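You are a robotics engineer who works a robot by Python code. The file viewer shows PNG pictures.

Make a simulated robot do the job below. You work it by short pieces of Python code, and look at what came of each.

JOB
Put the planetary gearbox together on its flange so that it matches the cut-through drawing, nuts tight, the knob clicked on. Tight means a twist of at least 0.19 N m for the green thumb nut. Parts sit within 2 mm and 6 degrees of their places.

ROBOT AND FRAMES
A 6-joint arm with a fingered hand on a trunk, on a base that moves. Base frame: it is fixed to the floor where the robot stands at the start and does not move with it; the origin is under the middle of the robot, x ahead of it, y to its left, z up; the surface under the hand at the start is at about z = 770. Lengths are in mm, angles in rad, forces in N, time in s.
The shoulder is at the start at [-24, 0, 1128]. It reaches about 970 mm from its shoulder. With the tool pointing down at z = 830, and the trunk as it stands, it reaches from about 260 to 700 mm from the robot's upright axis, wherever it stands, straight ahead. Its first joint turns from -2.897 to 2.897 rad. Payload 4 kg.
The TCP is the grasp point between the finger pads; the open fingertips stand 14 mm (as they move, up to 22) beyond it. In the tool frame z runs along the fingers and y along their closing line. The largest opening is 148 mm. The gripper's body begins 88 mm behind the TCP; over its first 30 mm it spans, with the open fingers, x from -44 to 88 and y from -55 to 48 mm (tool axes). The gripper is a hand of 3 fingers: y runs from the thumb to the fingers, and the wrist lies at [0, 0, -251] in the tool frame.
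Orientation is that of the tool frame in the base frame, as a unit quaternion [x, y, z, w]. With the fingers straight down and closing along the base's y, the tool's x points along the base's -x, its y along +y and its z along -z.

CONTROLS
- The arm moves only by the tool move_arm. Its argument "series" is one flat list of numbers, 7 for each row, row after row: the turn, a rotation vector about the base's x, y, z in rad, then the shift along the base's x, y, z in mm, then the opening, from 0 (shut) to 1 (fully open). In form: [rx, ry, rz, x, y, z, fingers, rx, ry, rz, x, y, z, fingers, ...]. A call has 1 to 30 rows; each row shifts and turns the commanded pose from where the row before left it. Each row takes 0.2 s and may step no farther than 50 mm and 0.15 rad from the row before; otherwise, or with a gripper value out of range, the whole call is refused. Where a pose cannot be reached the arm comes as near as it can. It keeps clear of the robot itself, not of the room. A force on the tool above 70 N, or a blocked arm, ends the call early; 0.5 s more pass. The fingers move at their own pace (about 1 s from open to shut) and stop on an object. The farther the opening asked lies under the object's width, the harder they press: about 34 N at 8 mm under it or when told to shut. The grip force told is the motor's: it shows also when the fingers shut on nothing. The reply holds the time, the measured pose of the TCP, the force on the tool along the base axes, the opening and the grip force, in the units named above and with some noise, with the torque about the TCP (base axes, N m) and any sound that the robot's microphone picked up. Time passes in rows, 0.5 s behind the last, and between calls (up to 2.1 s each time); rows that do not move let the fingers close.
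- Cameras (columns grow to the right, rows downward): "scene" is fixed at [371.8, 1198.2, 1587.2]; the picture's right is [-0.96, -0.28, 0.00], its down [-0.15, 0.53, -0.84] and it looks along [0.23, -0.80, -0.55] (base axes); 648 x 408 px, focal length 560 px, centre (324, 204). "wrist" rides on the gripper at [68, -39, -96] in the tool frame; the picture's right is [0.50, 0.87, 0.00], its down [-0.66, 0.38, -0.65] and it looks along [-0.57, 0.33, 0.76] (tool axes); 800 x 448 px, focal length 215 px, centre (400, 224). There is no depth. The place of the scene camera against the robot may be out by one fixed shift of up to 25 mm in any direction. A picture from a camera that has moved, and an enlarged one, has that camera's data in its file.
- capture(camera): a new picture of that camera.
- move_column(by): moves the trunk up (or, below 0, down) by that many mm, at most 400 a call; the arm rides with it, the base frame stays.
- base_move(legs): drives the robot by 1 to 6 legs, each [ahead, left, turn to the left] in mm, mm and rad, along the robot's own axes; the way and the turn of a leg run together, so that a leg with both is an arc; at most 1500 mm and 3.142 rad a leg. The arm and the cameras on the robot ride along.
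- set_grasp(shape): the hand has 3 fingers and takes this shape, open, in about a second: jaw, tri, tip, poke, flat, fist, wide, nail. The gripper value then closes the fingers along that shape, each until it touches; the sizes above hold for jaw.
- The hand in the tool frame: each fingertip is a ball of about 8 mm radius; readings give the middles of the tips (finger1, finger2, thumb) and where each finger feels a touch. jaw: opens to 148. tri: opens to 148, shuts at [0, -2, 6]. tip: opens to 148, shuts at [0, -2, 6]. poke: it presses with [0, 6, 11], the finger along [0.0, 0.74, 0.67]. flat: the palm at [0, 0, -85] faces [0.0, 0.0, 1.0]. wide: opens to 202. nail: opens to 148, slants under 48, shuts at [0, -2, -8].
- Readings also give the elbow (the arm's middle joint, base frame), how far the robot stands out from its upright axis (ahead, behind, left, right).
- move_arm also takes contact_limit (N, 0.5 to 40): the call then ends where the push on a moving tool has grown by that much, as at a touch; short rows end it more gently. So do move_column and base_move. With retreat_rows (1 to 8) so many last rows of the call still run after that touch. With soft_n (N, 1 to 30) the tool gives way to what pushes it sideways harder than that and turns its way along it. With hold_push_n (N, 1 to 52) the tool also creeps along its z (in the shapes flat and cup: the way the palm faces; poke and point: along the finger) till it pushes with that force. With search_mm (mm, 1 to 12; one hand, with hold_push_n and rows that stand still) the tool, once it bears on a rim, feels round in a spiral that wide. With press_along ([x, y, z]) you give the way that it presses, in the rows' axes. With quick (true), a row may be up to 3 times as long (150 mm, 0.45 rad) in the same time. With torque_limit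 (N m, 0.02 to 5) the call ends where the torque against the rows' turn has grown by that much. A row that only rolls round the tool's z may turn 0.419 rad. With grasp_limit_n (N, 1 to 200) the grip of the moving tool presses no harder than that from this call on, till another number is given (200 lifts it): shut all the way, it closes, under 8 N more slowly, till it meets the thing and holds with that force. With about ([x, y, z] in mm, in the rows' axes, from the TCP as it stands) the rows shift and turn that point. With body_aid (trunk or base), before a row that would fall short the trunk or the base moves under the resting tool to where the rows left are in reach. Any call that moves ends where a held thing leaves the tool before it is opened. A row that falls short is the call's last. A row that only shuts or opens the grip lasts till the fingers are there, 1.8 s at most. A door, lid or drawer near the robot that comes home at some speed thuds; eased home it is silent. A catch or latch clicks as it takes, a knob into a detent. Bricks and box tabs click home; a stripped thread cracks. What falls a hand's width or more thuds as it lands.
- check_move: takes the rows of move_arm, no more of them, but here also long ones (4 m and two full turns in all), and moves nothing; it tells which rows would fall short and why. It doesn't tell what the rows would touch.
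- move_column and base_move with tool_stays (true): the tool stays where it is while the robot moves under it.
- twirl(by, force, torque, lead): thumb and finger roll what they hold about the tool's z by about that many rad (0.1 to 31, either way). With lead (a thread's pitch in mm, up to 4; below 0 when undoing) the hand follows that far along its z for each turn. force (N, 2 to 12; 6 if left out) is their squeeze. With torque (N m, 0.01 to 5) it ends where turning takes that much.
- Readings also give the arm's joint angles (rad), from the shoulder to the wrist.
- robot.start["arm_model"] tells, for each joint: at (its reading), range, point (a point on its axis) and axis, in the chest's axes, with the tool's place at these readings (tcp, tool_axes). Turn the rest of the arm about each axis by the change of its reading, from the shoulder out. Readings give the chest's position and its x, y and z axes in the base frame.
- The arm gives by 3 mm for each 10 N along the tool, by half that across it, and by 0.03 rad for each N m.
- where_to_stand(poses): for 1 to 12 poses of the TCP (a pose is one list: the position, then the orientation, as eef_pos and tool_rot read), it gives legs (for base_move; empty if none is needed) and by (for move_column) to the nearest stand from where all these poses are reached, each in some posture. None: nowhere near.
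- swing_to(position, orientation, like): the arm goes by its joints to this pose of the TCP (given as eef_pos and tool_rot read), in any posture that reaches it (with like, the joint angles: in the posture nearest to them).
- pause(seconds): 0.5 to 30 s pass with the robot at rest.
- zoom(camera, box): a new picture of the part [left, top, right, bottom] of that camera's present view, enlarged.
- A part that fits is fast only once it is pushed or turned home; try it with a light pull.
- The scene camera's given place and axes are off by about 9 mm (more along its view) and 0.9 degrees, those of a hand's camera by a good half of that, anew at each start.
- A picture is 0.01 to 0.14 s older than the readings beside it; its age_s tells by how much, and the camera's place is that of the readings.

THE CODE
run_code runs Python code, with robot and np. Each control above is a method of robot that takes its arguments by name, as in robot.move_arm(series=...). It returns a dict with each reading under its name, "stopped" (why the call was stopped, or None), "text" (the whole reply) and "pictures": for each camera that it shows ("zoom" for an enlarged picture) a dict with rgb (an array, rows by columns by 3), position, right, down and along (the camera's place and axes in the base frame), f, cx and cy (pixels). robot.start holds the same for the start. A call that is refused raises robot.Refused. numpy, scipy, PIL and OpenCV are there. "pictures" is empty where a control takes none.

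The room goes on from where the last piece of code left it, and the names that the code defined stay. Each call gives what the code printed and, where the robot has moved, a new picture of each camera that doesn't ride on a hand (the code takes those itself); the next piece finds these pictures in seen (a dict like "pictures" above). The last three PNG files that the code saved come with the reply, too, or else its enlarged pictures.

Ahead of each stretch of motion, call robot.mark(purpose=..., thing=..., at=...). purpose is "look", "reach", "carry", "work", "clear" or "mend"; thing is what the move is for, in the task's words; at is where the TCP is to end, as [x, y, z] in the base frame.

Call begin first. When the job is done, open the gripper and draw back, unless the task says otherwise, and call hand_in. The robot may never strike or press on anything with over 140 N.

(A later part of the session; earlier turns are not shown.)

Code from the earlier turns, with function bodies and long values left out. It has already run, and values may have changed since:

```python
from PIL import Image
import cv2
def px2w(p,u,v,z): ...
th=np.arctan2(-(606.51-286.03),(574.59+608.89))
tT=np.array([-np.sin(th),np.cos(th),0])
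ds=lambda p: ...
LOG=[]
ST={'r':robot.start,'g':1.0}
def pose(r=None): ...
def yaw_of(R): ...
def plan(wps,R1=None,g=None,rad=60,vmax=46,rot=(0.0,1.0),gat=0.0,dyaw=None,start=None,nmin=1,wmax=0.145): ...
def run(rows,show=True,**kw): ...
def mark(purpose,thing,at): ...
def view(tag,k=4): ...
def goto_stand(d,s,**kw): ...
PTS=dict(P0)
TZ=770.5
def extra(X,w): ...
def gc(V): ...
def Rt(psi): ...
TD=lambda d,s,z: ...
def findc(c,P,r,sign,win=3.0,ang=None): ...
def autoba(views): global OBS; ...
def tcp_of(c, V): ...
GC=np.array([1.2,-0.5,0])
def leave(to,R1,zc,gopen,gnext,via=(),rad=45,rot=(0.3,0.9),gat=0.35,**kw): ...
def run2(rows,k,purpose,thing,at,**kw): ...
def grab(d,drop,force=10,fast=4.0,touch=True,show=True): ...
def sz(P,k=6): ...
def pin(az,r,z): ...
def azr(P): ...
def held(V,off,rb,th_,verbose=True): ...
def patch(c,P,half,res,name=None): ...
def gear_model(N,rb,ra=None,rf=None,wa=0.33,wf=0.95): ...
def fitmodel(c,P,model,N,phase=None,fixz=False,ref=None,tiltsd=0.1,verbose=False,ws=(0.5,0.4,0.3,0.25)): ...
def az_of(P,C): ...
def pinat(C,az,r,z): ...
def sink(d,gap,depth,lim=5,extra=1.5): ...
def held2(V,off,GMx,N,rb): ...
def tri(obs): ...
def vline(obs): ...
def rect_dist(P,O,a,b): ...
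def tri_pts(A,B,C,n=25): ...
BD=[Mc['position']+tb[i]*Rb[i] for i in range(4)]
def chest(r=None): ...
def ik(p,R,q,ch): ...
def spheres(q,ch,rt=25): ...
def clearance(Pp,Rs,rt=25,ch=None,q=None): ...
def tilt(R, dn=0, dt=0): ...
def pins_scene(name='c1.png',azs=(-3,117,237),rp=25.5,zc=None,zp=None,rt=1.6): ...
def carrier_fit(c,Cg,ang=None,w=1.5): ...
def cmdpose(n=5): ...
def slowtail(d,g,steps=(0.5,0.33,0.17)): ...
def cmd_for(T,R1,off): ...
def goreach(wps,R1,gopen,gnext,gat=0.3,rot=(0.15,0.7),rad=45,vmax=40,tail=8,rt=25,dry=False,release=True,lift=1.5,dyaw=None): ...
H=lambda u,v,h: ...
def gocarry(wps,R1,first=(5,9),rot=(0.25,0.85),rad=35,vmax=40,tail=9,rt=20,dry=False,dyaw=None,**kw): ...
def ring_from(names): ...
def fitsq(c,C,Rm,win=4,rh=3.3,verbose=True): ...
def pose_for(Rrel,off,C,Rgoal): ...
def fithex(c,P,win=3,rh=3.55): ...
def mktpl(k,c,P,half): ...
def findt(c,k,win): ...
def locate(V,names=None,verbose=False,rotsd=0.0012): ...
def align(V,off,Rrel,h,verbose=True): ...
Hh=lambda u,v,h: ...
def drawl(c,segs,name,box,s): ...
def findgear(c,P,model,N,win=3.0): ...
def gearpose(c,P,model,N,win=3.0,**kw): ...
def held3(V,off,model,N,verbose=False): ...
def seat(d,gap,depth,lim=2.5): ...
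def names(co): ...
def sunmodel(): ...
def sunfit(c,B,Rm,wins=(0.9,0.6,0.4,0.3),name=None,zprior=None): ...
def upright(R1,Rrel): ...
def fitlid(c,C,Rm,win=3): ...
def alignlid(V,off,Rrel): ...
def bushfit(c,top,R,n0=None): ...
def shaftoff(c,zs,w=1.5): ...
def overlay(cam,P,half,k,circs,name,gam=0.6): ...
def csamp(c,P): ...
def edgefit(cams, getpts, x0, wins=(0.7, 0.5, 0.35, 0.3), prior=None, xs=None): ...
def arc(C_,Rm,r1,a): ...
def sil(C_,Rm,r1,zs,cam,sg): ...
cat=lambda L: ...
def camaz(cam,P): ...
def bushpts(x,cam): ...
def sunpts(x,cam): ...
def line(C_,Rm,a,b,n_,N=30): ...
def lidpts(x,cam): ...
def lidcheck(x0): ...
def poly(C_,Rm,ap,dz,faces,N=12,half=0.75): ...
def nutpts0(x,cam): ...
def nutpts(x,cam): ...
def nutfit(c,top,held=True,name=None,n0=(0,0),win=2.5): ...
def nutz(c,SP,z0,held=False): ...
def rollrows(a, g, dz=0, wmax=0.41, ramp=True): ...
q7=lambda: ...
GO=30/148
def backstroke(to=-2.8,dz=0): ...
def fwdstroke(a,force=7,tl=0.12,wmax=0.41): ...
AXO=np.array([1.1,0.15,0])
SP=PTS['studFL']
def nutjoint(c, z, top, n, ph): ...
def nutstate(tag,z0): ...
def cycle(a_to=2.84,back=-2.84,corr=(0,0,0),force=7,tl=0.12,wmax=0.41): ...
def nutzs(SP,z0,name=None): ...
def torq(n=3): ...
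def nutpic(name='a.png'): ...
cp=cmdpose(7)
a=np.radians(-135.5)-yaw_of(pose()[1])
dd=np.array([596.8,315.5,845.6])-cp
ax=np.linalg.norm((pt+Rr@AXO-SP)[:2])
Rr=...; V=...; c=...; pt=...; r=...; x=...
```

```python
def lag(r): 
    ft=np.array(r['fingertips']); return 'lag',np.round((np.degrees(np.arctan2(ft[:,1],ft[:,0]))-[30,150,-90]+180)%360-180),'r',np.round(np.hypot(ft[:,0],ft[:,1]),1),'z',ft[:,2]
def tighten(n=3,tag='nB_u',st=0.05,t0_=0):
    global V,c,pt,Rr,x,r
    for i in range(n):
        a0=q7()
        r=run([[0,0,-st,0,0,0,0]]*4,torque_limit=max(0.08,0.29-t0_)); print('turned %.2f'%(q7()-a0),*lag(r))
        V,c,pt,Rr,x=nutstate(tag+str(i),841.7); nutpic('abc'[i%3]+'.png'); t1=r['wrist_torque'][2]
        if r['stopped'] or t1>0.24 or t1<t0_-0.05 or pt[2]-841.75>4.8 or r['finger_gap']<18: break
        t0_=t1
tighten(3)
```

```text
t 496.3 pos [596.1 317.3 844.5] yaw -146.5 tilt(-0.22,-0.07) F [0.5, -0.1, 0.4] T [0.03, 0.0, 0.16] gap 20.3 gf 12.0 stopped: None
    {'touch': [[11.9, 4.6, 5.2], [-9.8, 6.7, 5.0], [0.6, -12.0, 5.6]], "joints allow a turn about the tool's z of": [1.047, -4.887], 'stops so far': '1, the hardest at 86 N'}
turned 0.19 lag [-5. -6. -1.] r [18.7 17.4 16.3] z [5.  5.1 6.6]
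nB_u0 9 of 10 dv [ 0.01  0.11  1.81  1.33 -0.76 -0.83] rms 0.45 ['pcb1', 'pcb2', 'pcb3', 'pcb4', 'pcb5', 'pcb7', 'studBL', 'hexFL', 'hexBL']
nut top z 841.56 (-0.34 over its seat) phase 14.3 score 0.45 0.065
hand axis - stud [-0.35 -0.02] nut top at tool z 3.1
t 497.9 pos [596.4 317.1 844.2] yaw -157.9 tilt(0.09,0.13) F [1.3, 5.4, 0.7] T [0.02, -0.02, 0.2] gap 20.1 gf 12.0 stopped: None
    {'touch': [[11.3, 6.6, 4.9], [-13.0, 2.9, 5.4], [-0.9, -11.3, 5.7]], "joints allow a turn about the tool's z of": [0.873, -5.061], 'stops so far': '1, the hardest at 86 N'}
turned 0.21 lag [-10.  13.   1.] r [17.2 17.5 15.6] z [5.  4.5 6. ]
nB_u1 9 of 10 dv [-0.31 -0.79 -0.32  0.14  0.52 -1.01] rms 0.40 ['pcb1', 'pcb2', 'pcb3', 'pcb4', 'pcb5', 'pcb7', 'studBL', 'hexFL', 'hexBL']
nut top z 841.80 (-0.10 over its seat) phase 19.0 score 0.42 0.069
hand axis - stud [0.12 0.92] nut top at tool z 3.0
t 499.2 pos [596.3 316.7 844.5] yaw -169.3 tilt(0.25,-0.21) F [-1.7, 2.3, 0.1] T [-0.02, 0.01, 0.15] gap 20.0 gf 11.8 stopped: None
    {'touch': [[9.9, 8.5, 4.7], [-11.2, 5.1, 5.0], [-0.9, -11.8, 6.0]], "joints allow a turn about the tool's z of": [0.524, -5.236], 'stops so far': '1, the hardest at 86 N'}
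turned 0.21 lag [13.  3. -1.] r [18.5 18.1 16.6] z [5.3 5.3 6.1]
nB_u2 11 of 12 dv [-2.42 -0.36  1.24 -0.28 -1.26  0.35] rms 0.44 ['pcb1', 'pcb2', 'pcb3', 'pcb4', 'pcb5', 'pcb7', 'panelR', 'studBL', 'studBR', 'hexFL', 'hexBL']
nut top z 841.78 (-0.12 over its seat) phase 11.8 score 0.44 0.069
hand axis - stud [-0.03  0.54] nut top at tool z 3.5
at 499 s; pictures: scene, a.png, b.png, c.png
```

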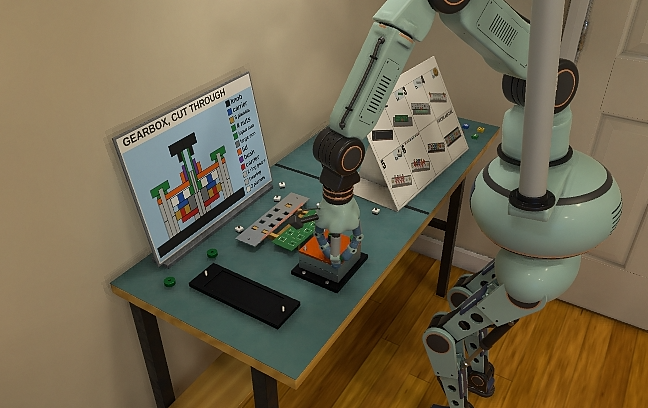

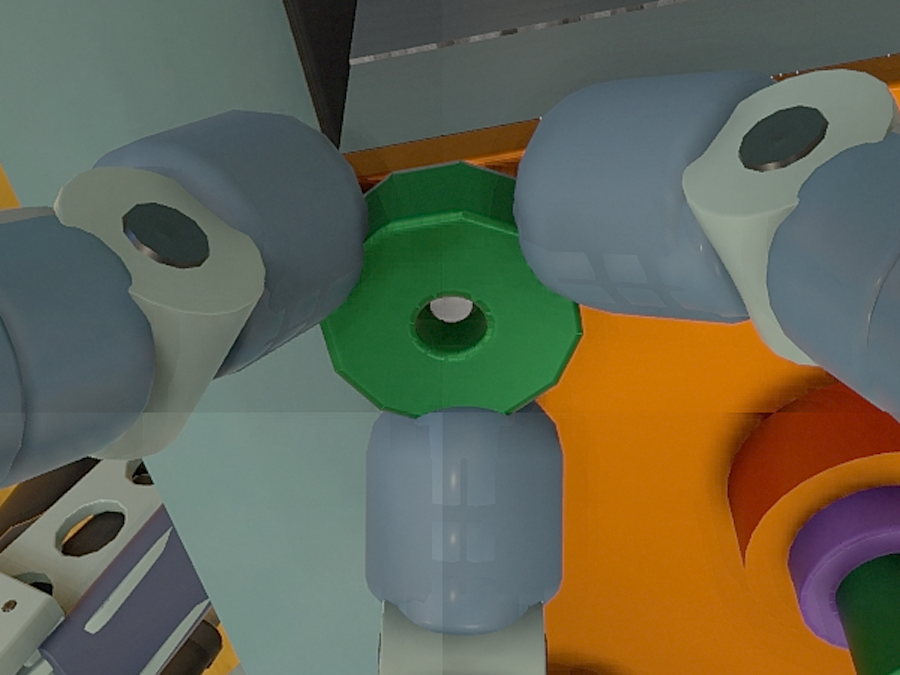

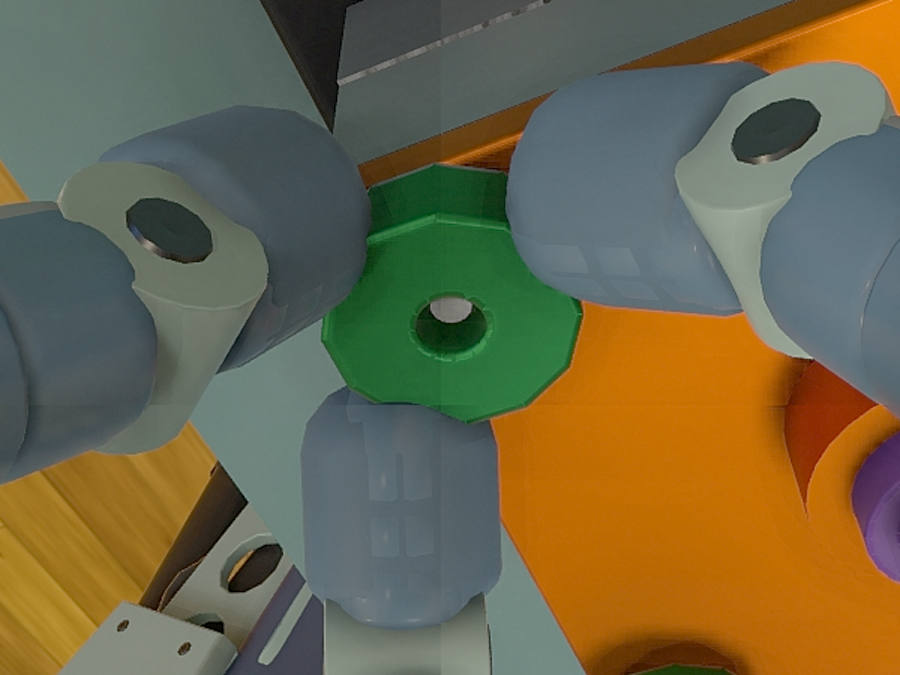

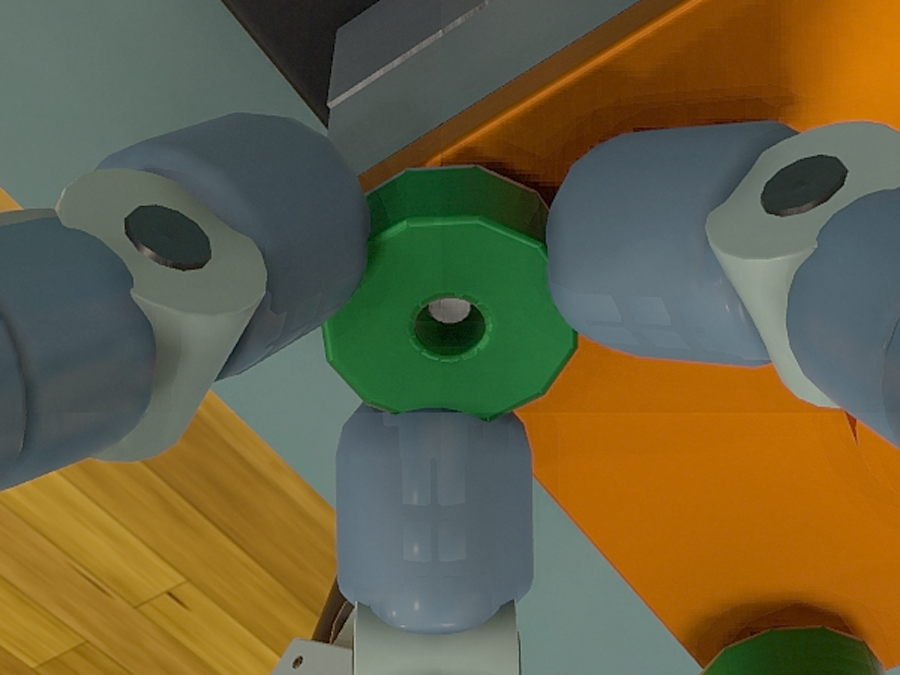

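```python
r=run([[0,0,0,0,0,0,0]],grasp_limit_n=17); print(*lag(r))
if r['finger_gap']>18 and abs(r['contact_force'][2])<4:
    r=run([[0,0,-0.05,0,0,-0.08,0]]*4,torque_limit=0.16); print(*lag(r),q7())
    if r['wrist_torque'][2]>0.2: torq(3)
V,c,pt,Rr,x=nutstate('nB_v',841.7); nutpic()
```

```text
t 499.8 pos [596.1 316.6 844.3] yaw -169.4 tilt(0.14,-0.22) F [-1.7, 2.1, 0.0] T [0.05, 0.01, 0.1] gap 20.1 gf 17.4 stopped: None
    {'mean force': [-1.82, 2.08, 0.29], 'touch': [[10.1, 9.1, 5.0], [-11.1, 5.4, 5.0], [0.3, -11.5, 4.8]], "joints allow a turn about the tool's z of": [0.524, -5.236], 'stops so far': '1, the hardest at 86 N'}
lag [ 6.  2. -3.] r [17.8 17.  15.9] z [4.5 5.2 4.7]
t 500.9 pos [596.2 316.5 845.4] yaw 179.3 tilt(0.23,-0.23) F [-4.5, 3.2, 1.8] T [0.01, -0.02, 0.18] gap 20.0 gf 16.7 stopped: None
    {'touch': [[12.4, 7.3, 6.1], [-10.2, 7.0, 5.4], [0.7, -12.8, 4.3]], "joints allow a turn about the tool's z of": [0.349, -5.585], 'stops so far': '1, the hardest at 86 N'}
lag [-4. -9. -1.] r [19.1 16.3 16.5] z [5.6 5.3 4.7] 2.559
nB_v 9 of 10 dv [-0.09  0.43  1.93  0.73  0.18  0.46] rms 0.44 ['pcb2', 'pcb3', 'pcb4', 'pcb5', 'pcb7', 'studBL', 'studBR', 'hexFL', 'hexBL']
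nut top z 841.82 (-0.08 over its seat) phase 13.4 score 0.43 0.092
hand axis - stud [-0.92  0.39] nut top at tool z 3.1
at 501 s; pictures: scene, a.png
```

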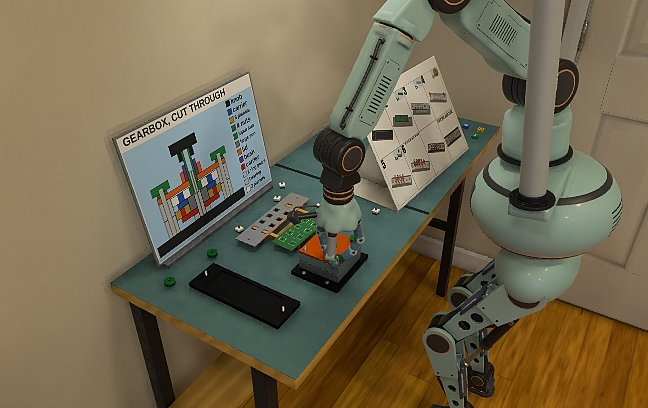

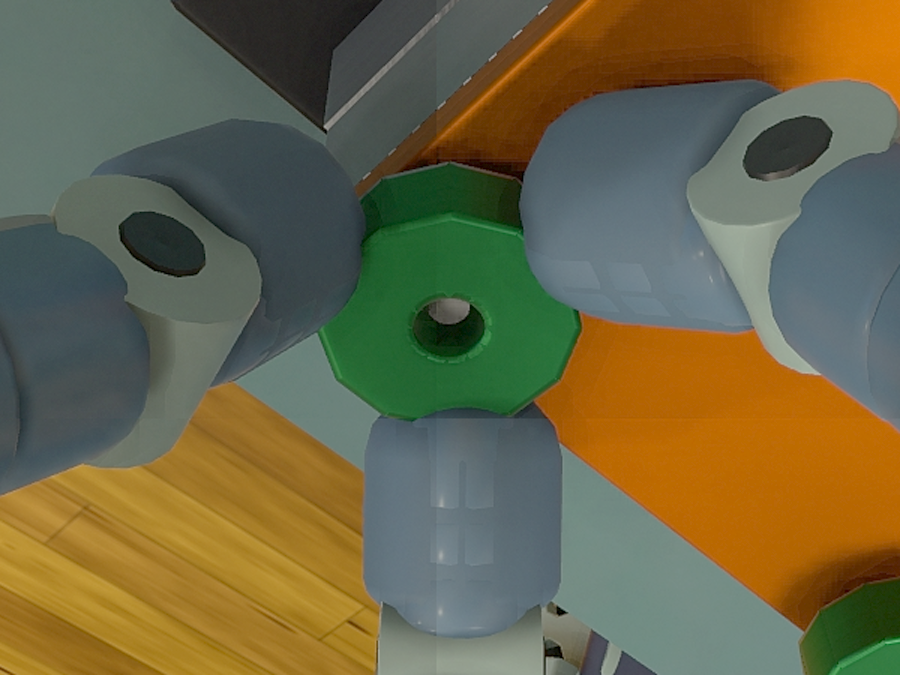

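```python
r=run([[0,0,-0.04,0,0,0,0]]*3,torque_limit=0.12); print(*lag(r),q7())
torq(3)
V,c,pt,Rr,x=nutstate('nB_w',841.7); nutpic()
```

```text
t 501.9 pos [596.  316.1 845.7] yaw 172.2 tilt(-0.35,-0.09) F [-1.1, 3.2, 0.3] T [0.04, 0.0, 0.19] gap 19.7 gf 16.8 stopped: None
    {'touch': [[10.9, 8.2, 6.0], [-9.0, 6.9, 5.2], [-0.2, -12.0, 6.6]], "joints allow a turn about the tool's z of": [0.349, -5.585], 'stops so far': '1, the hardest at 86 N'}
lag [ 6. -4.  0.] r [19.4 15.9 16.6] z [6.3 5.1 6. ] 2.672
t 503.4 pos [595.3 315.8 846.1] yaw 172.3 tilt(-0.36,-0.21) F [-1.3, -0.3, 0.1] T [0.03, -0.02, 0.14] gap 20.1 gf 16.5 stopped: None
    {'mean force': [-0.74, -0.28, 0.61], 'touch': [[11.8, 6.6, 4.8], [-8.5, 5.0, 4.7], [-0.3, -13.6, 6.8]], 'stops so far': '1, the hardest at 86 N'}
Tz [0.09, 0.13, 0.14] mean 0.120
nB_w 8 of 10 dv [-0.91 -0.61  1.49  0.23  0.59  0.91] rms 0.40 ['pcb4', 'pcb5', 'pcb7', 'studFL', 'studBL', 'studBR', 'hexFL', 'hexBL']
nut top z 841.88 (-0.02 over its seat) phase 12.9 score 0.43 0.05
hand axis - stud [-1.46 -0.54] nut top at tool z 3.2
at 503 s; pictures: scene, a.png
```

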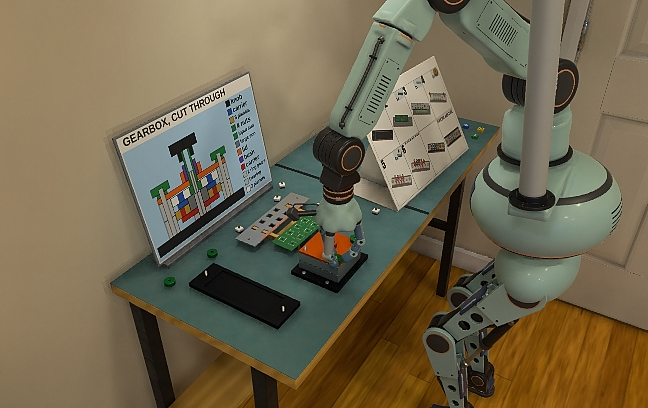

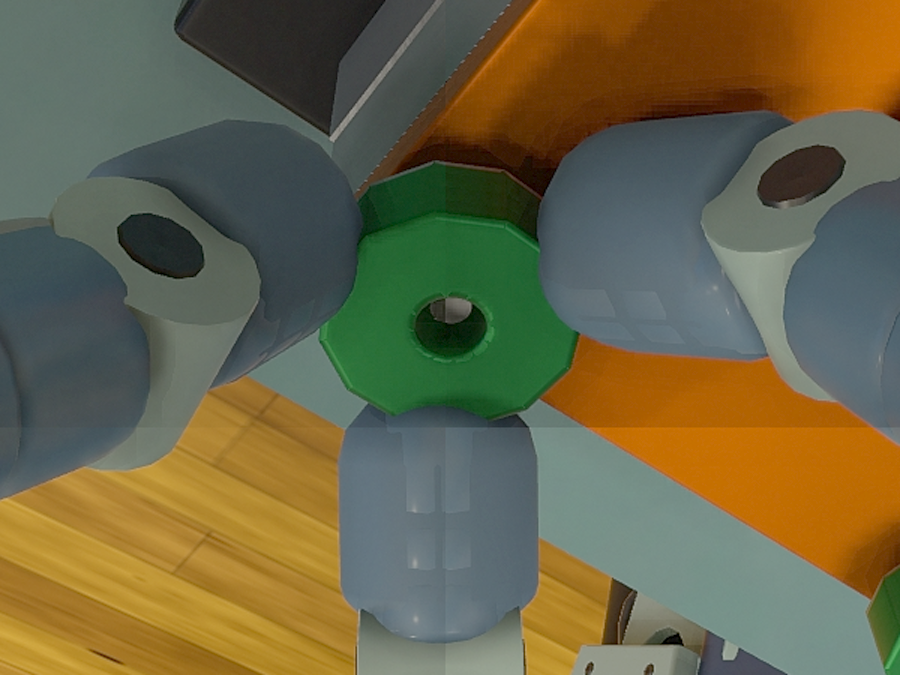

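```python
r=run([[0,0,0,0,0,0,0]],grasp_limit_n=28); print(*lag(r))
if r['finger_gap']>17 and abs(r['contact_force'][2])<6:
    R=pose()[1]; v=R@np.array([3.2,0,0.2]); r=run([[0,0,-0.04,*(v/4),0]]*4,torque_limit=0.2); print(*lag(r),q7(),'Ftool',R.T@r['contact_force'])
V,c,pt,Rr,x=nutstate('nB_x',841.7); nutpic()
```

```text
t 504.1 pos [594.4 317.4 845.9] yaw 172.3 tilt(-0.36,-0.21) F [-2.2, 1.2, 1.2] T [0.03, 0.03, 0.11] gap 20.3 gf 28.3 stopped: None
    {'mean force': [-1.66, 0.22, 0.15], 'touch': [[11.8, 7.8, 4.5], [-9.7, 5.0, 4.4], [0.6, -13.0, 4.8]], "joints allow a turn about the tool's z of": [0.349, -5.585], 'stops so far': '1, the hardest at 86 N'}
lag [ 4.  1. -0.] r [18.  15.3 17.1] z [4.6 4.1 4.9]
t 505.4 pos [597.5 315.8 845.1] yaw 162.9 tilt(0.00,-0.00) F [-7.0, 1.4, 0.7] T [0.03, 0.09, 0.06] gap 20.3 gf 27.9 stopped: None
    {'touch': [[11.4, 5.4, 5.5], [-10.2, 5.7, 4.8], [-0.3, -12.8, 5.6]], "joints allow a turn about the tool's z of": [0.175, -5.76], 'stops so far': '1, the hardest at 86 N'}
lag [-5. -2. -0.] r [16.6 17.1 17.1] z [4.6 4.8 4.9] 2.831 Ftool [-7.13 -0.45 -0.66]
nB_x 4 of 5 dv [-0.51  2.02 -0.26  0.43  0.01  0.54] rms 0.20 ['studBL', 'studBR', 'hexFL', 'hexBL']
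nut top z 842.04 (0.14 over its seat) phase 12.1 score 0.42 0.059
hand axis - stud [ 0.1  -0.79] nut top at tool z 2.9
at 505 s; pictures: scene, a.png
```

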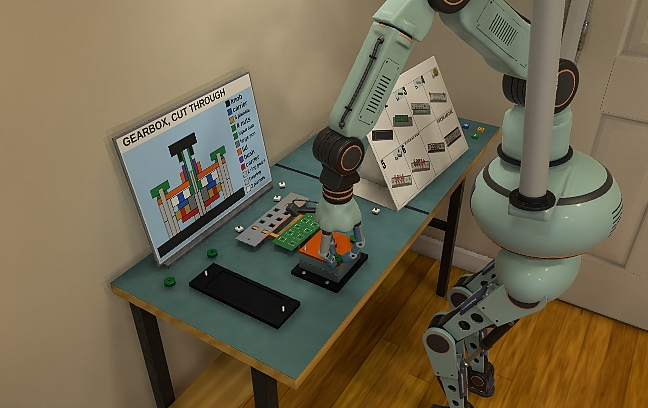

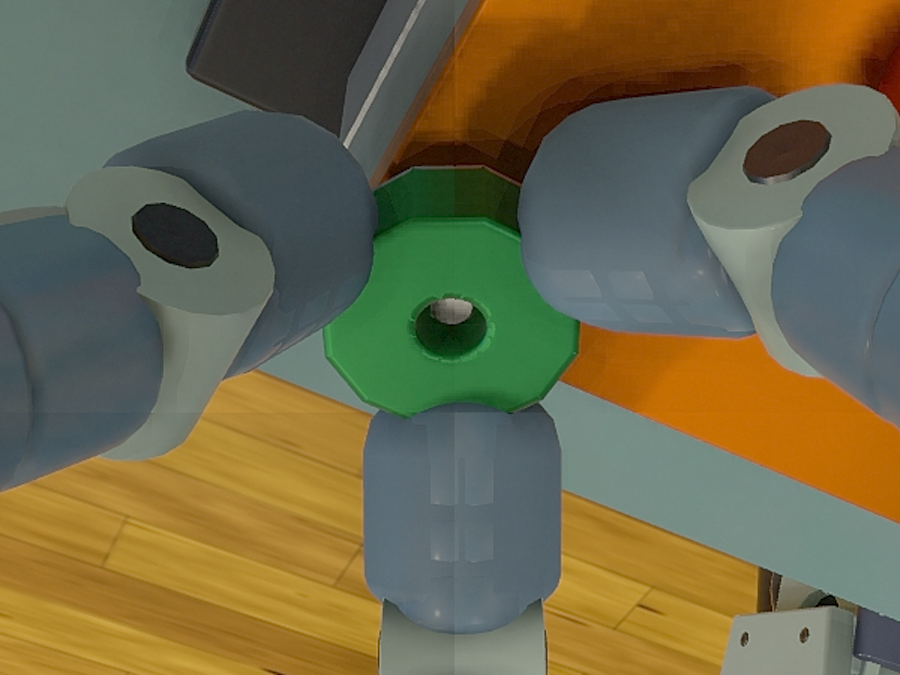

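```python
mark('work','green thumb nut',[596.8,315.5,845.4])
r=run([[0,0,0,0,0,0,GO]])
cp=cmdpose(7); print(cp); a=(np.radians(-136.0)-yaw_of(pose()[1]))%(2*np.pi); dd=np.array([596.0,315.6,845.4])-cp
r=run([[0,0,0.12,*dd,GO]]+rollrows(-(a-0.12),GO))
V,c,pt,Rr,x=nutstate('nB_y',841.7); print('rel phase %.1f'%((np.degrees(x[1])-camaz(c,SP)+15)%30-15))
ax=np.linalg.norm((pt+Rr@AXO-SP)[:2])
if 2.8<pt[2]-841.75<4.3 and ax<1.4:
    r=run([[0,0,0,0,0,0,0]],grasp_limit_n=28); print(*lag(r))
    V,c,pt,Rr,x=nutstate('nB_y2',841.7)
nutpic()
```

```text
t 507.0 pos [597.6 315.8 845.1] yaw 162.9 tilt(0.00,-0.00) F [-0.3, -0.2, -0.3] T [0.03, 0.01, 0.0] gap 29.7 gf 0.0 stopped: None
    {'mean force': [-1.08, 0.1, 0.38], "joints allow a turn about the tool's z of": [0.175, -5.76], 'stops so far': '1, the hardest at 86 N'}
[599.28 315.25 844.79]
t 508.4 pos [596.1 316.1 844.1] yaw -136.0 tilt(0.00,0.00) F [0.5, -0.6, -0.1] T [-0.01, 0.04, -0.01] gap 29.2 gf 0.0 stopped: None
    {"joints allow a turn about the tool's z of": [1.222, -4.712], 'stops so far': '1, the hardest at 86 N'}
nB_y 6 of 6 dv [ 0.79 -0.99  0.04  0.45  0.81  0.15] rms 0.28 ['pcb1', 'pcb3', 'panelL', 'studBR', 'hexFL', 'hexBL']
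nut top z 842.07 (0.17 over its seat) phase 12.6 score 0.48 0.058
hand axis - stud [-0.79 -0.86] nut top at tool z 3.1
rel phase -2.2
t 509.3 pos [596.4 316.  843.6] yaw -136.1 tilt(0.15,-0.06) F [-0.6, -0.1, -0.6] T [0.01, 0.0, -0.02] gap 19.5 gf 19.0 stopped: None
    {'mean force': [0.25, 0.04, -0.21], 'touch': [[11.5, 6.1, 5.9], [-9.7, 5.8, 5.5], [-0.1, -11.9, 5.2]], "joints allow a turn about the tool's z of": [1.222, -4.712], 'stops so far': '1, the hardest at 86 N'}
lag [ 0. -1. -0.] r [18.6 16.2 17. ] z [5.9 6.6 4.5]
nB_y2 6 of 6 dv [ 0.11  0.06  1.76 -0.5  -0.6  -0.39] rms 0.27 ['pcb1', 'pcb2', 'pcb3', 'panelL', 'hexFL', 'hexBL']
nut top z 842.17 (0.27 over its seat) phase 13.7 score 0.45 0.054
hand axis - stud [-0.4  -1.06] nut top at tool z 2.9
at 509 s; pictures: scene, a.png
```

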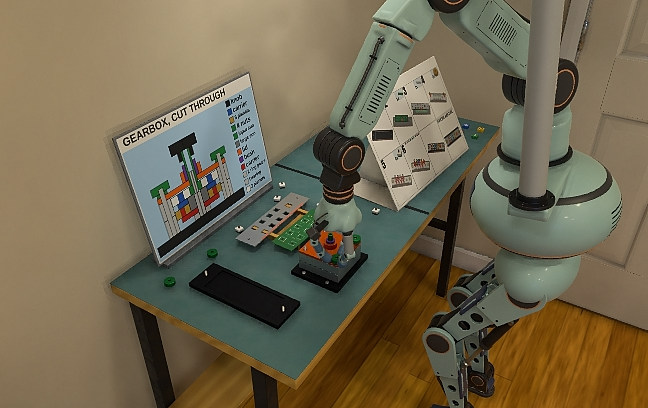

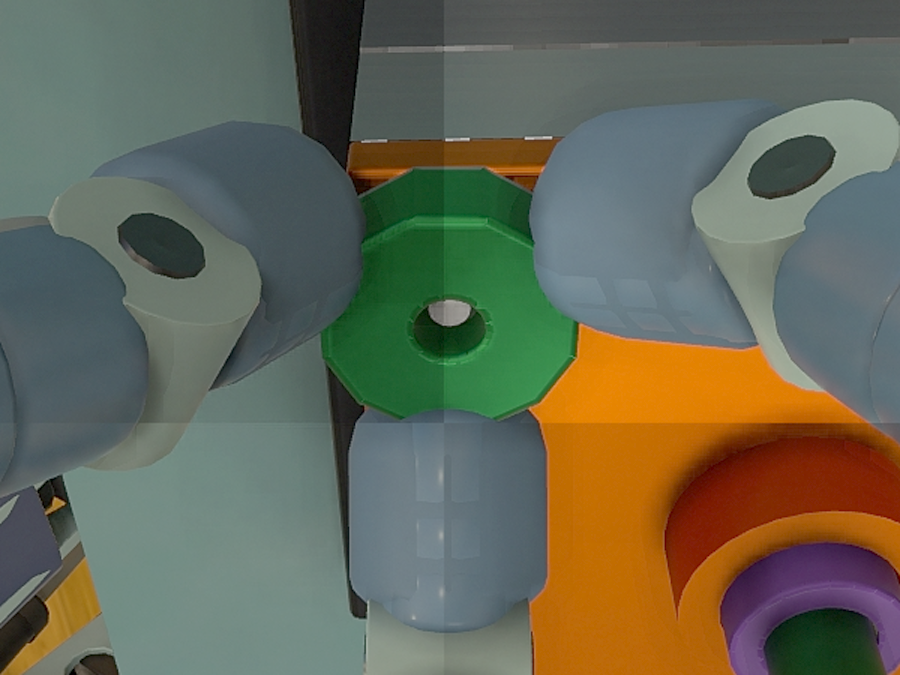

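```python
t0_=0
for i in range(5):
    r=run([[0,0,-0.05,0,0,0.03,0]]*(3 if i==0 else 2),torque_limit=max(0.1,0.33-t0_)); print(*lag(r),'Ftool',pose()[1].T@r['contact_force'])
    V,c,pt,Rr,x=nutstate('nB_z%d'%i,841.7); nutpic('abc'[i%3]+'.png'); t1=r['wrist_torque'][2]
    if r['stopped'] or t1>0.26 or t1<t0_-0.04 or r['finger_gap']<17 or abs(r['contact_force'][2])>6: break
    t0_=t1
```

```text
t 511.2 pos [595.7 315.9 843.7] yaw -144.5 tilt(0.22,0.07) F [-1.3, 0.4, -2.4] T [-0.01, -0.03, 0.15] gap 20.1 gf 28.3 stopped: None
    {'touch': [[12.0, 5.5, 6.0], [-7.8, 6.8, 5.5], [1.2, -13.0, 5.3]], "joints allow a turn about the tool's z of": [1.047, -4.887], 'stops so far': '1, the hardest at 86 N'}
lag [-7. -8. -0.] r [19.2 14.7 17. ] z [5.7 4.7 4.5] Ftool [-0.83 -1.08  2.4 ]
nB_z0 10 of 10 dv [ 0.79 -0.48 -0.25  0.07 -0.54  0.27] rms 0.44 ['pcb1', 'pcb2', 'pcb3', 'pcb4', 'pcb5', 'pcb7', 'panelL', 'studBL', 'hexFL', 'hexBL']
nut top z 841.59 (-0.31 over its seat) phase 12.3 score 0.44 0.068
hand axis - stud [-1.12 -1.  ] nut top at tool z 3.1
t 512.0 pos [595.1 316.  844.9] yaw -149.7 tilt(0.14,-0.08) F [-1.7, -0.7, -2.8] T [-0.01, -0.04, 0.26] gap 20.1 gf 27.7 stopped: None
    {'touch': [[13.1, 5.1, 5.5], [-8.0, 7.1, 5.0], [1.2, -12.4, 5.1]], "joints allow a turn about the tool's z of": [0.873, -4.887], 'stops so far': '1, the hardest at 86 N'}
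lag [ -7. -11.  -0.] r [18.6 15.7 17. ] z [5.3 5.2 4.5] Ftool [-1.83 -0.26  2.8 ]
nB_z1 9 of 10 dv [-0.84 -0.93  0.51  0.07 -0.39 -0.25] rms 0.41 ['pcb1', 'pcb2', 'pcb3', 'pcb4', 'pcb5', 'pcb7', 'studBL', 'hexFL', 'hexBL']
nut top z 841.70 (-0.20 over its seat) phase 11.9 score 0.43 0.065
hand axis - stud [-1.24 -1.04] nut top at tool z 3.0
t 512.7 pos [595.3 316.  845. ] yaw -155.5 tilt(0.14,-0.09) F [-2.6, 1.5, -2.4] T [0.04, -0.02, 0.28] gap 20.1 gf 28.5 stopped: None
    {'touch': [[12.4, 5.7, 6.9], [-9.2, 5.1, 5.0], [0.8, -12.1, 5.2]], "joints allow a turn about the tool's z of": [0.873, -5.061], 'stops so far': '1, the hardest at 86 N'}
lag [-7. -6. -0.] r [18.6 14.8 17. ] z [5.3 4.5 4.5] Ftool [-1.75 -2.45  2.39]
nB_z2 9 of 10 dv [-1.56 -1.14  2.18  0.62  0.71 -0.76] rms 0.51 ['pcb1', 'pcb2', 'pcb3', 'pcb4', 'pcb5', 'pcb7', 'studBL', 'hexFL', 'hexBL']
nut top z 841.70 (-0.20 over its seat) phase 4.3 score 0.44 0.061
hand axis - stud [-1.1  -0.96] nut top at tool z 3.2
at 513 s; pictures: scene, a.png, b.png, c.png
```

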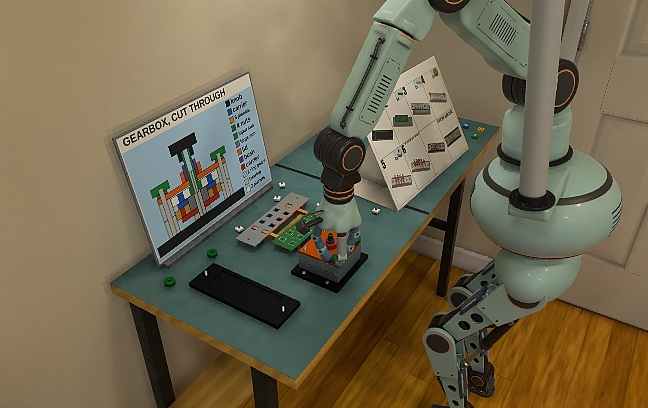

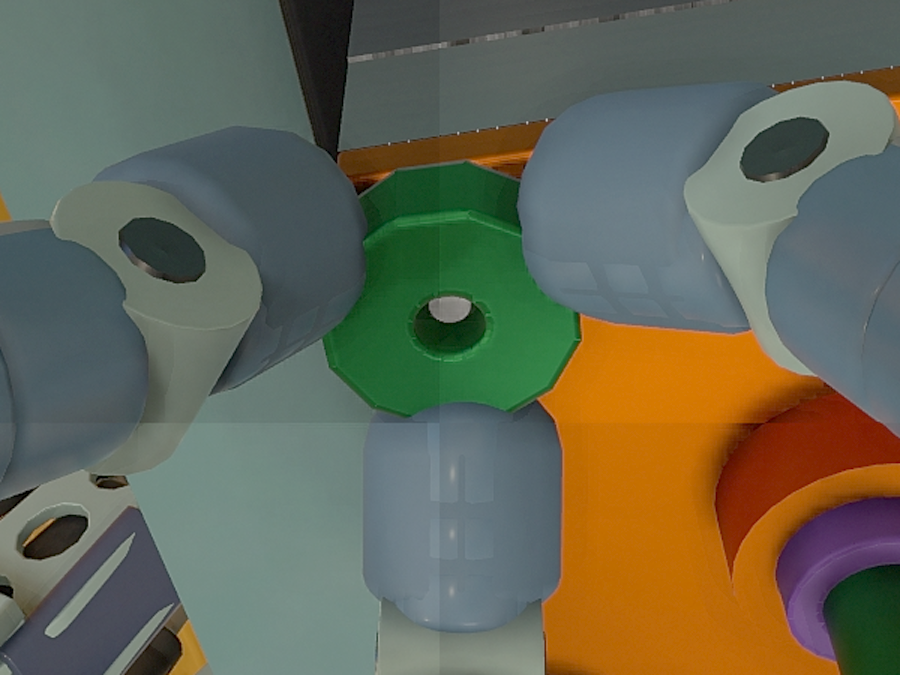

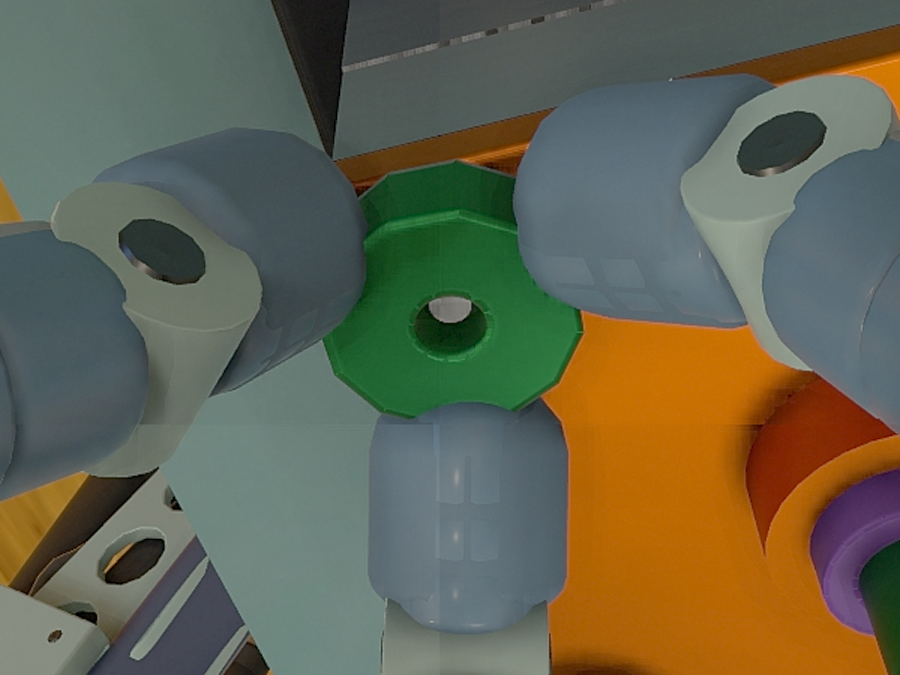

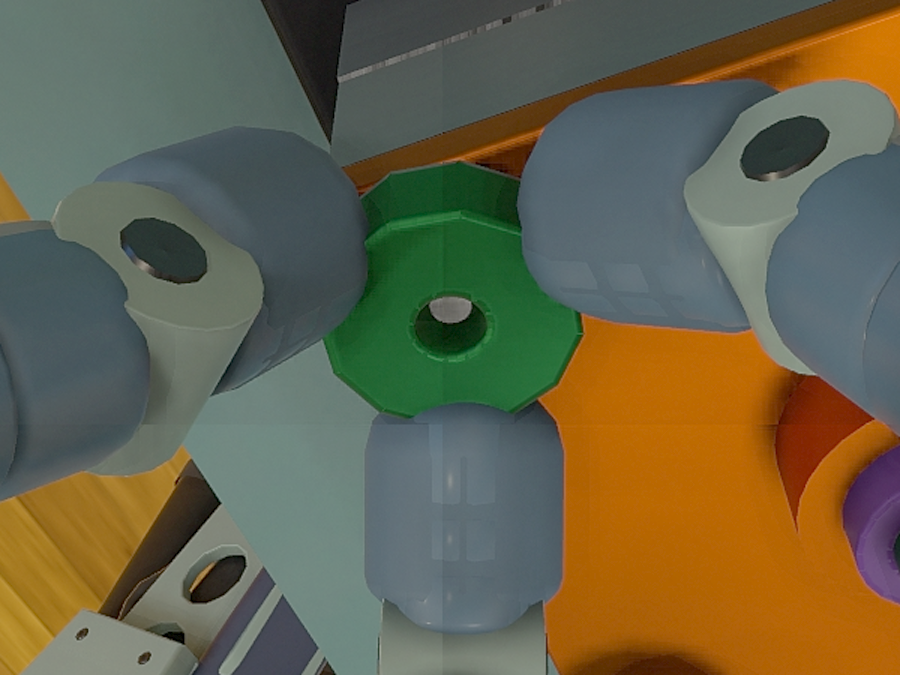

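```python
mark('clear','green thumb nut',pose()[0])
r=run([[0,0,0,0,0,0,34/148]])
nutzs(SP,841.7)
z=sz((PTS['nutC']+PTS['nutD'])/2,4); Image.fromarray(z['rgb']).resize((1296,816),Image.BICUBIC).save('a.png')
print([ds(x_) for x_ in BD], [x_[2] for x_ in BD], ds(PTS['nutC']),ds(PTS['nutD']),ds(PTS['knob']),ds(PTS['studBR']),ds(PTS['studBL']))
```

```text
t 514.7 pos [596.5 315.7 844.1] yaw -156.0 tilt(0.14,-0.09) F [0.6, 0.0, 0.8] T [0.02, -0.01, -0.01] gap 35.5 gf 0.2 stopped: None
    {'mean force': [-0.37, -0.04, -0.2], "joints allow a turn about the tool's z of": [0.873, -5.061], 'stops so far': '1, the hardest at 86 N'}
scene: nut top 841.87 (-0.03 over seat) resid px [0.19 0.  ] (3.3, 0.59, 0.03)
[(476.2, 623.5), (473.9, 200.5), (420.5, 201.0), (422.9, 624.0)] [np.float64(1077.644375829921), np.float64(1077.9705092177446), np.float64(780.3261333878237), np.float64(780.0)] (348.9, 532.5) (363.0, 655.2) (438.2, -81.6) (138.8, 381.5) (139.2, 461.5)
at 515 s; pictures: scene, a.png
```

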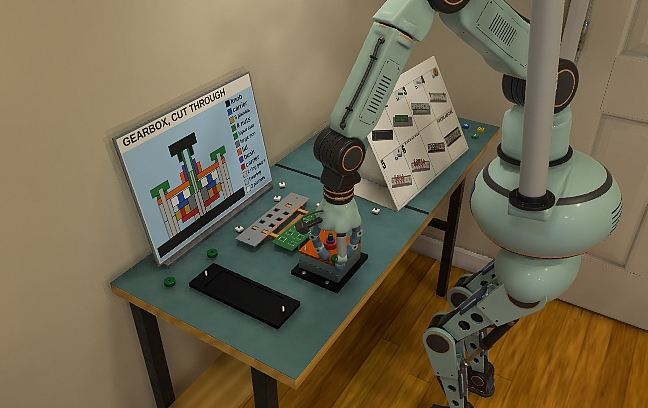

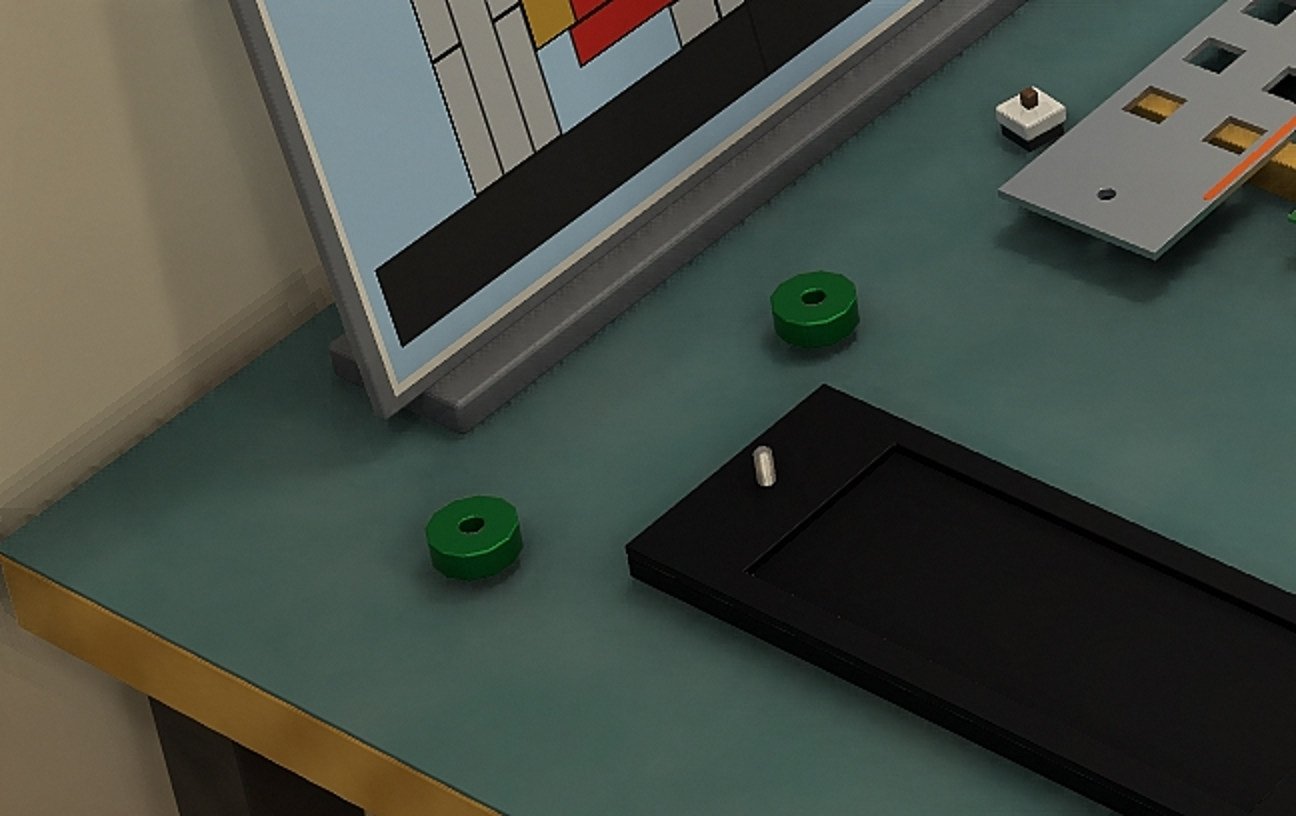

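```python
k_=z['rgb'].shape[1]/1296
for nm,u,v,h in [('corner1',824,384,778.5),('corner2',628,548,778.5),('foot top L',458,405,780.5),('foot bot L',465,432,TZ),('foot bot R',900,98,TZ),('nutC',813,297,783.4),('nutD',471,524,783.4),('pin',763,450,790),('panel',1000,192,787.5),('panel2',1157,258,787.5)]:
    print(nm,ds(px2w(z,u*k_,v*k_,h)))
ch=chest(); b=ST['r']['robot x, y, heading']; print(ds([b[0],b[1],0]),b,th)
ch2=(ch[0]+tT*231,ch[1])
for nm,P_,zz in [('nutC',PTS['nutC'],785.5),('nutD',PTS['nutD'],785.5)]:
    for ps in (-90,-60,-30,0,30,60):
        print(nm,ps,end=' '); clearance([np.r_[P_[:2],zz]],[Rt(ps)],rt=26,ch=ch2,q=np.array([-0.5,1.0,0,1.2,0,0.9,-0.5]))
for nm in ('studBR','studBL'):
    print(nm,end=' '); clearance([np.r_[PTS[nm][:2],845]]*8,[Rt(ps) for ps in (90,50,0,-50,-100,-150,-200,-220)],rt=24,ch=ch2,q=np.array([-0.4,0.6,0,2,0,0.4,-2.4]))
```

```text
corner1 (325.3, 556.3)
corner2 (324.9, 636.4)
foot top L (404.8, 618.4)
foot bot L (404.6, 618.1)
foot bot R (403.6, 431.5)
nutC (349.4, 532.4)
nutD (363.3, 655.1)
pin (310.8, 596.4)
panel (331.3, 469.5)
panel2 (272.6, 470.5)
(-165.8, 13.3) [263.5, -57.6, -0.275] -0.2644523011706509
nutC -90 {'card': (287.4, 'upper', 0), 'gusset': (338.0, 'upper', 0), 'wall': (86.8, 'wrist', 0), 'board': (39.5, 'finger', 0)} ikerr 0.0 q min [-0.49  0.98  0.    1.31 -0.09  0.74  0.54] max [-0.49  0.98  0.    1.31 -0.09  0.74  0.54]
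nutC -60 {'card': (287.4, 'upper', 0), 'gusset': (338.0, 'upper', 0), 'wall': (78.5, 'finger', 0), 'board': (19.8, 'finger', 0)} ikerr 0.0 q min [-0.49  0.98  0.    1.31 -0.09  0.74  0.02] max [-0.49  0.98  0.    1.31 -0.09  0.74  0.02]
nutC -30 {'card': (287.4, 'upper', 0), 'gusset': (338.0, 'upper', 0), 'wall': (71.1, 'finger', 0), 'board': (12.7, 'finger', 0)} ikerr 0.0 q min [-0.49  0.98  0.    1.31 -0.09  0.74 -0.5 ] max [-0.49  0.98  0.    1.31 -0.09  0.74 -0.5 ]
nutC 0 {'card': (287.4, 'upper', 0), 'gusset': (338.0, 'upper', 0), 'wall': (78.5, 'finger', 0), 'board': (20.1, 'finger', 0)} ikerr 0.0 q min [-0.49  0.98  0.    1.31 -0.09  0.74 -1.03] max [-0.49  0.98  0.    1.31 -0.09  0.74 -1.03]
nutC 30 {'card': (287.4, 'upper', 0), 'gusset': (338.0, 'upper', 0), 'wall': (86.8, 'wrist', 0), 'board': (39.5, 'finger', 0)} ikerr 0.0 q min [-0.49  0.98  0.    1.31 -0.09  0.74 -1.55] max [-0.49  0.98  0.    1.31 -0.09  0.74 -1.55]
nutC 60 {'card': (287.4, 'upper', 0), 'gusset': (338.0, 'upper', 0), 'wall': (78.5, 'finger', 0), 'board': (19.8, 'finger', 0)} ikerr 0.0 q min [-0.49  0.98  0.    1.31 -0.09  0.74 -2.07] max [-0.49  0.98  0.    1.31 -0.09  0.74 -2.07]
nutD -90 {'card': (293.7, 'upper', 0), 'gusset': (348.0, 'upper', 0), 'wall': (70.8, 'wrist', 0), 'board': (26.2, 'finger', 0)} ikerr 0.0 q min [-0.64  1.23  0.    0.78 -0.09  1.03  0.67] max [-0.64  1.23  0.    0.78 -0.09  1.03  0.67]
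nutD -60 {'card': (293.7, 'upper', 0), 'gusset': (348.0, 'upper', 0), 'wall': (64.3, 'finger', 0), 'board': (6.5, 'finger', 0)} ikerr 0.0 q min [-0.64  1.23  0.    0.78 -0.09  1.03  0.15] max [-0.64  1.23  0.    0.78 -0.09  1.03  0.15]
nutD -30 {'card': (293.7, 'upper', 0), 'gusset': (348.0, 'upper', 0), 'wall': (57.0, 'finger', 0), 'board': (14.7, 'finger', 0)} ikerr 0.0 q min [-0.64  1.23  0.    0.78 -0.09  1.03 -0.38] max [-0.64  1.23  0.    0.78 -0.09  1.03 -0.38]
nutD 0 {'card': (293.7, 'upper', 0), 'gusset': (348.0, 'upper', 0), 'wall': (64.3, 'finger', 0), 'board': (41.6, 'finger', 0)} ikerr 0.0 q min [-0.64  1.23  0.    0.78 -0.09  1.03 -0.9 ] max [-0.64  1.23  0.    0.78 -0.09  1.03 -0.9 ]
nutD 30 {'card': (293.7, 'upper', 0), 'gusset': (348.0, 'upper', 0), 'wall': (70.8, 'wrist', 0), 'board': (26.2, 'finger', 0)} ikerr 0.0 q min [-0.64  1.23  0.    0.78 -0.09  1.03 -1.42] max [-0.64  1.23  0.    0.78 -0.09  1.03 -1.42]
nutD 60 {'card': (293.7, 'upper', 0), 'gusset': (348.0, 'upper', 0), 'wall': (64.3, 'finger', 0), 'board': (6.5, 'finger', 0)} ikerr 0.0 q min [-0.64  1.23  0.    0.78 -0.09  1.03 -1.95] max [-0.64  1.23  0.    0.78 -0.09  1.03 -1.95]
studBR {'card': (141.9, 'camera', 1), 'gusset': (220.8, 'camera', 1), 'wall': (242.8, 'camera', 6), 'board': (203.8, 'camera', 7)} ikerr 0.0 q min [-0.4   0.46  0.    2.32 -0.2   0.25 -2.56] max [-0.4   0.46  0.    2.32 -0.2   0.25  2.85]
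studBL {'card': (220.4, 'camera', 1), 'gusset': (300.3, 'camera', 1), 'wall': (242.4, 'camera', 6), 'board': (203.9, 'camera', 7)} ikerr 0.0 q min [-0.58  0.51  0.    2.2  -0.22  0.33 -2.36] max [-0.58  0.51  0.    2.2  -0.22  0.33  3.05]
at 515 s; pictures: none, as the robot has not moved
```

```python
hv=PTS['nutC']-Rt(40)@GC; hv[2]=805
mark('reach','green thumb nut',hv)
pc_=cmdpose(3); R=pose()[1]
rows,Pp,Rs=plan([[pc_[0],pc_[1],897],TD(200,461,905)],Rt(-62),g=36/148,gat=0.4,rad=28,start=(pc_+[0,0,1.5],R),rot=(0.12,1.0),vmax=40,dyaw=79)
clearance(list(Pp),list(Rs),rt=26); print([ds(x_)+(round(x_[2]),) for x_ in Pp])
r=run([[0,0,0,0,0,1.5,34/148]]+rows.tolist())
if not r['stopped']: r=goto_stand(-167,245)
print(ds(pose()[0]))
```

```text
{'card': (257.8, 'finger', 7), 'gusset': (303.0, 'upper', 14), 'wall': (228.4, 'finger', 14), 'board': (188.0, 'finger', 14)} ikerr 0.0 q min [-1.07  0.64  0.    1.43 -0.21  0.58  0.45] max [-0.87  0.76  0.    1.79 -0.13  0.87  2.12]
[(57.1, 460.9, 846), (57.1, 460.9, 851), (57.1, 460.9, 862), (58.0, 460.9, 878), (65.5, 460.9, 892), (79.9, 460.9, 898), (95.8, 460.9, 899), (111.7, 460.9, 900), (127.6, 460.9, 901), (143.5, 461.0, 902), (159.4, 461.0, 903), (175.3, 461.0, 904), (188.9, 461.0, 904), (197.1, 461.0, 905), (200.0, 461.0, 905)]
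t 518.1 pos [735.  279.6 905.2] yaw -77.3 tilt(-0.07,-0.09) F [-0.1, -0.2, -1.0] T [-0.01, 0.01, -0.02] gap 34.4 gf 0.1 stopped: None
    {"joints allow a turn about the tool's z of": [2.443, -3.316], 'stops so far': '1, the hardest at 86 N'}
t 521.0 pos [791.3 509.9 906. ] yaw -76.8 tilt(-0.14,-0.18) F [-0.4, 0.2, -0.9] T [-0.02, -0.03, 0.0] gap 34.4 gf 0.0 stopped: None
    {'stops so far': '1, the hardest at 86 N'}
[316.9, 171.1, -0.267] (-174.1, 248.0)
(195.3, 699.0)
at 521 s; pictures: scene
```

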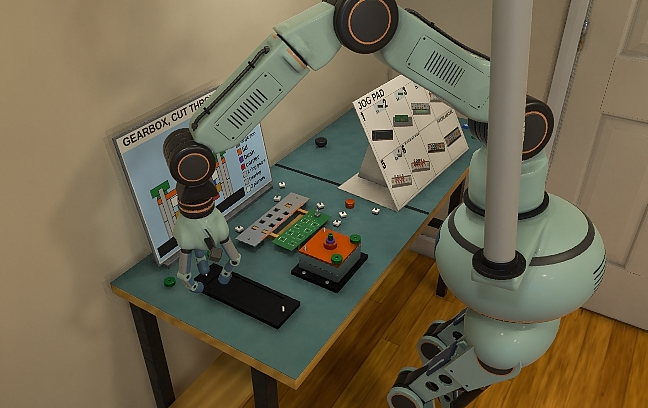

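```python
V=view('stand2'); c,good=locate(V,verbose=True)
Image.fromarray((255*(cv2.resize(V['rgb'],(1600,896),interpolation=cv2.INTER_AREA)/255.)**0.7).astype(np.uint8)).save('b.png')
z=sz(PTS['nutC'],6); top,n,ph=nutfit(z,PTS['nutC'],held=False,win=2); print(np.degrees(ph)%30)
R1=Rt(40); hv=PTS['nutC']-R1@GC; hv[2]=805
pc_=cmdpose(3); rows,Pp,Rs=plan([TD(325,545,872),hv+[0,0,8]],R1,rad=50,start=(pc_,pose()[1]),rot=(0,0.85),vmax=40); clearance(list(Pp)+[hv],list(Rs)+[R1],rt=26); print([ds(x_)+(round(x_[2]),) for x_ in Pp])
clearance([np.r_[PTS['nutD'][:2],785.5]],[Rt(10)],rt=26)
```

```text
stand2 2 of 2 dv [-0.87  0.15 -0.27  0.85  1.73  0.29] rms 0.40 ['studBL', 'studBR']
nut top [906.75 291.98 769.32] tilt [4.71 0.64] phase 1.4 (to camera 0.7) res 0.037
1.3952767096706111
{'card': (294.3, 'upper', 18), 'gusset': (343.0, 'upper', 18), 'wall': (86.3, 'wrist', 18), 'board': (34.6, 'finger', 18)} ikerr 0.0 q min [-0.87  0.75  0.    1.31 -0.13  0.77 -1.73] max [-0.48  0.95  0.    1.46 -0.08  0.88  0.45]
[(195.0, 698.1, 906), (198.5, 694.0, 905), (206.4, 684.7, 903), (217.8, 671.2, 900), (229.2, 657.8, 897), (240.7, 644.3, 894), (252.1, 630.9, 891), (263.5, 617.5, 888), (274.9, 604.0, 885), (286.3, 590.6, 882), (297.7, 577.2, 879), (309.1, 564.7, 873), (320.1, 553.7, 864), (330.1, 545.1, 852), (338.6, 539.1, 838), (344.8, 535.9, 824), (348.2, 534.3, 816), (349.5, 533.7, 813)]
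{'card': (295.1, 'upper', 0), 'gusset': (349.5, 'upper', 0), 'wall': (69.8, 'finger', 0), 'board': (43.9, 'finger', 0)} ikerr 0.0 q min [-0.63  1.22  0.    0.78 -0.09  1.03 -1.08] max [-0.63  1.22  0.    0.78 -0.09  1.03 -1.08]
at 521 s; pictures: scene, b.png
```

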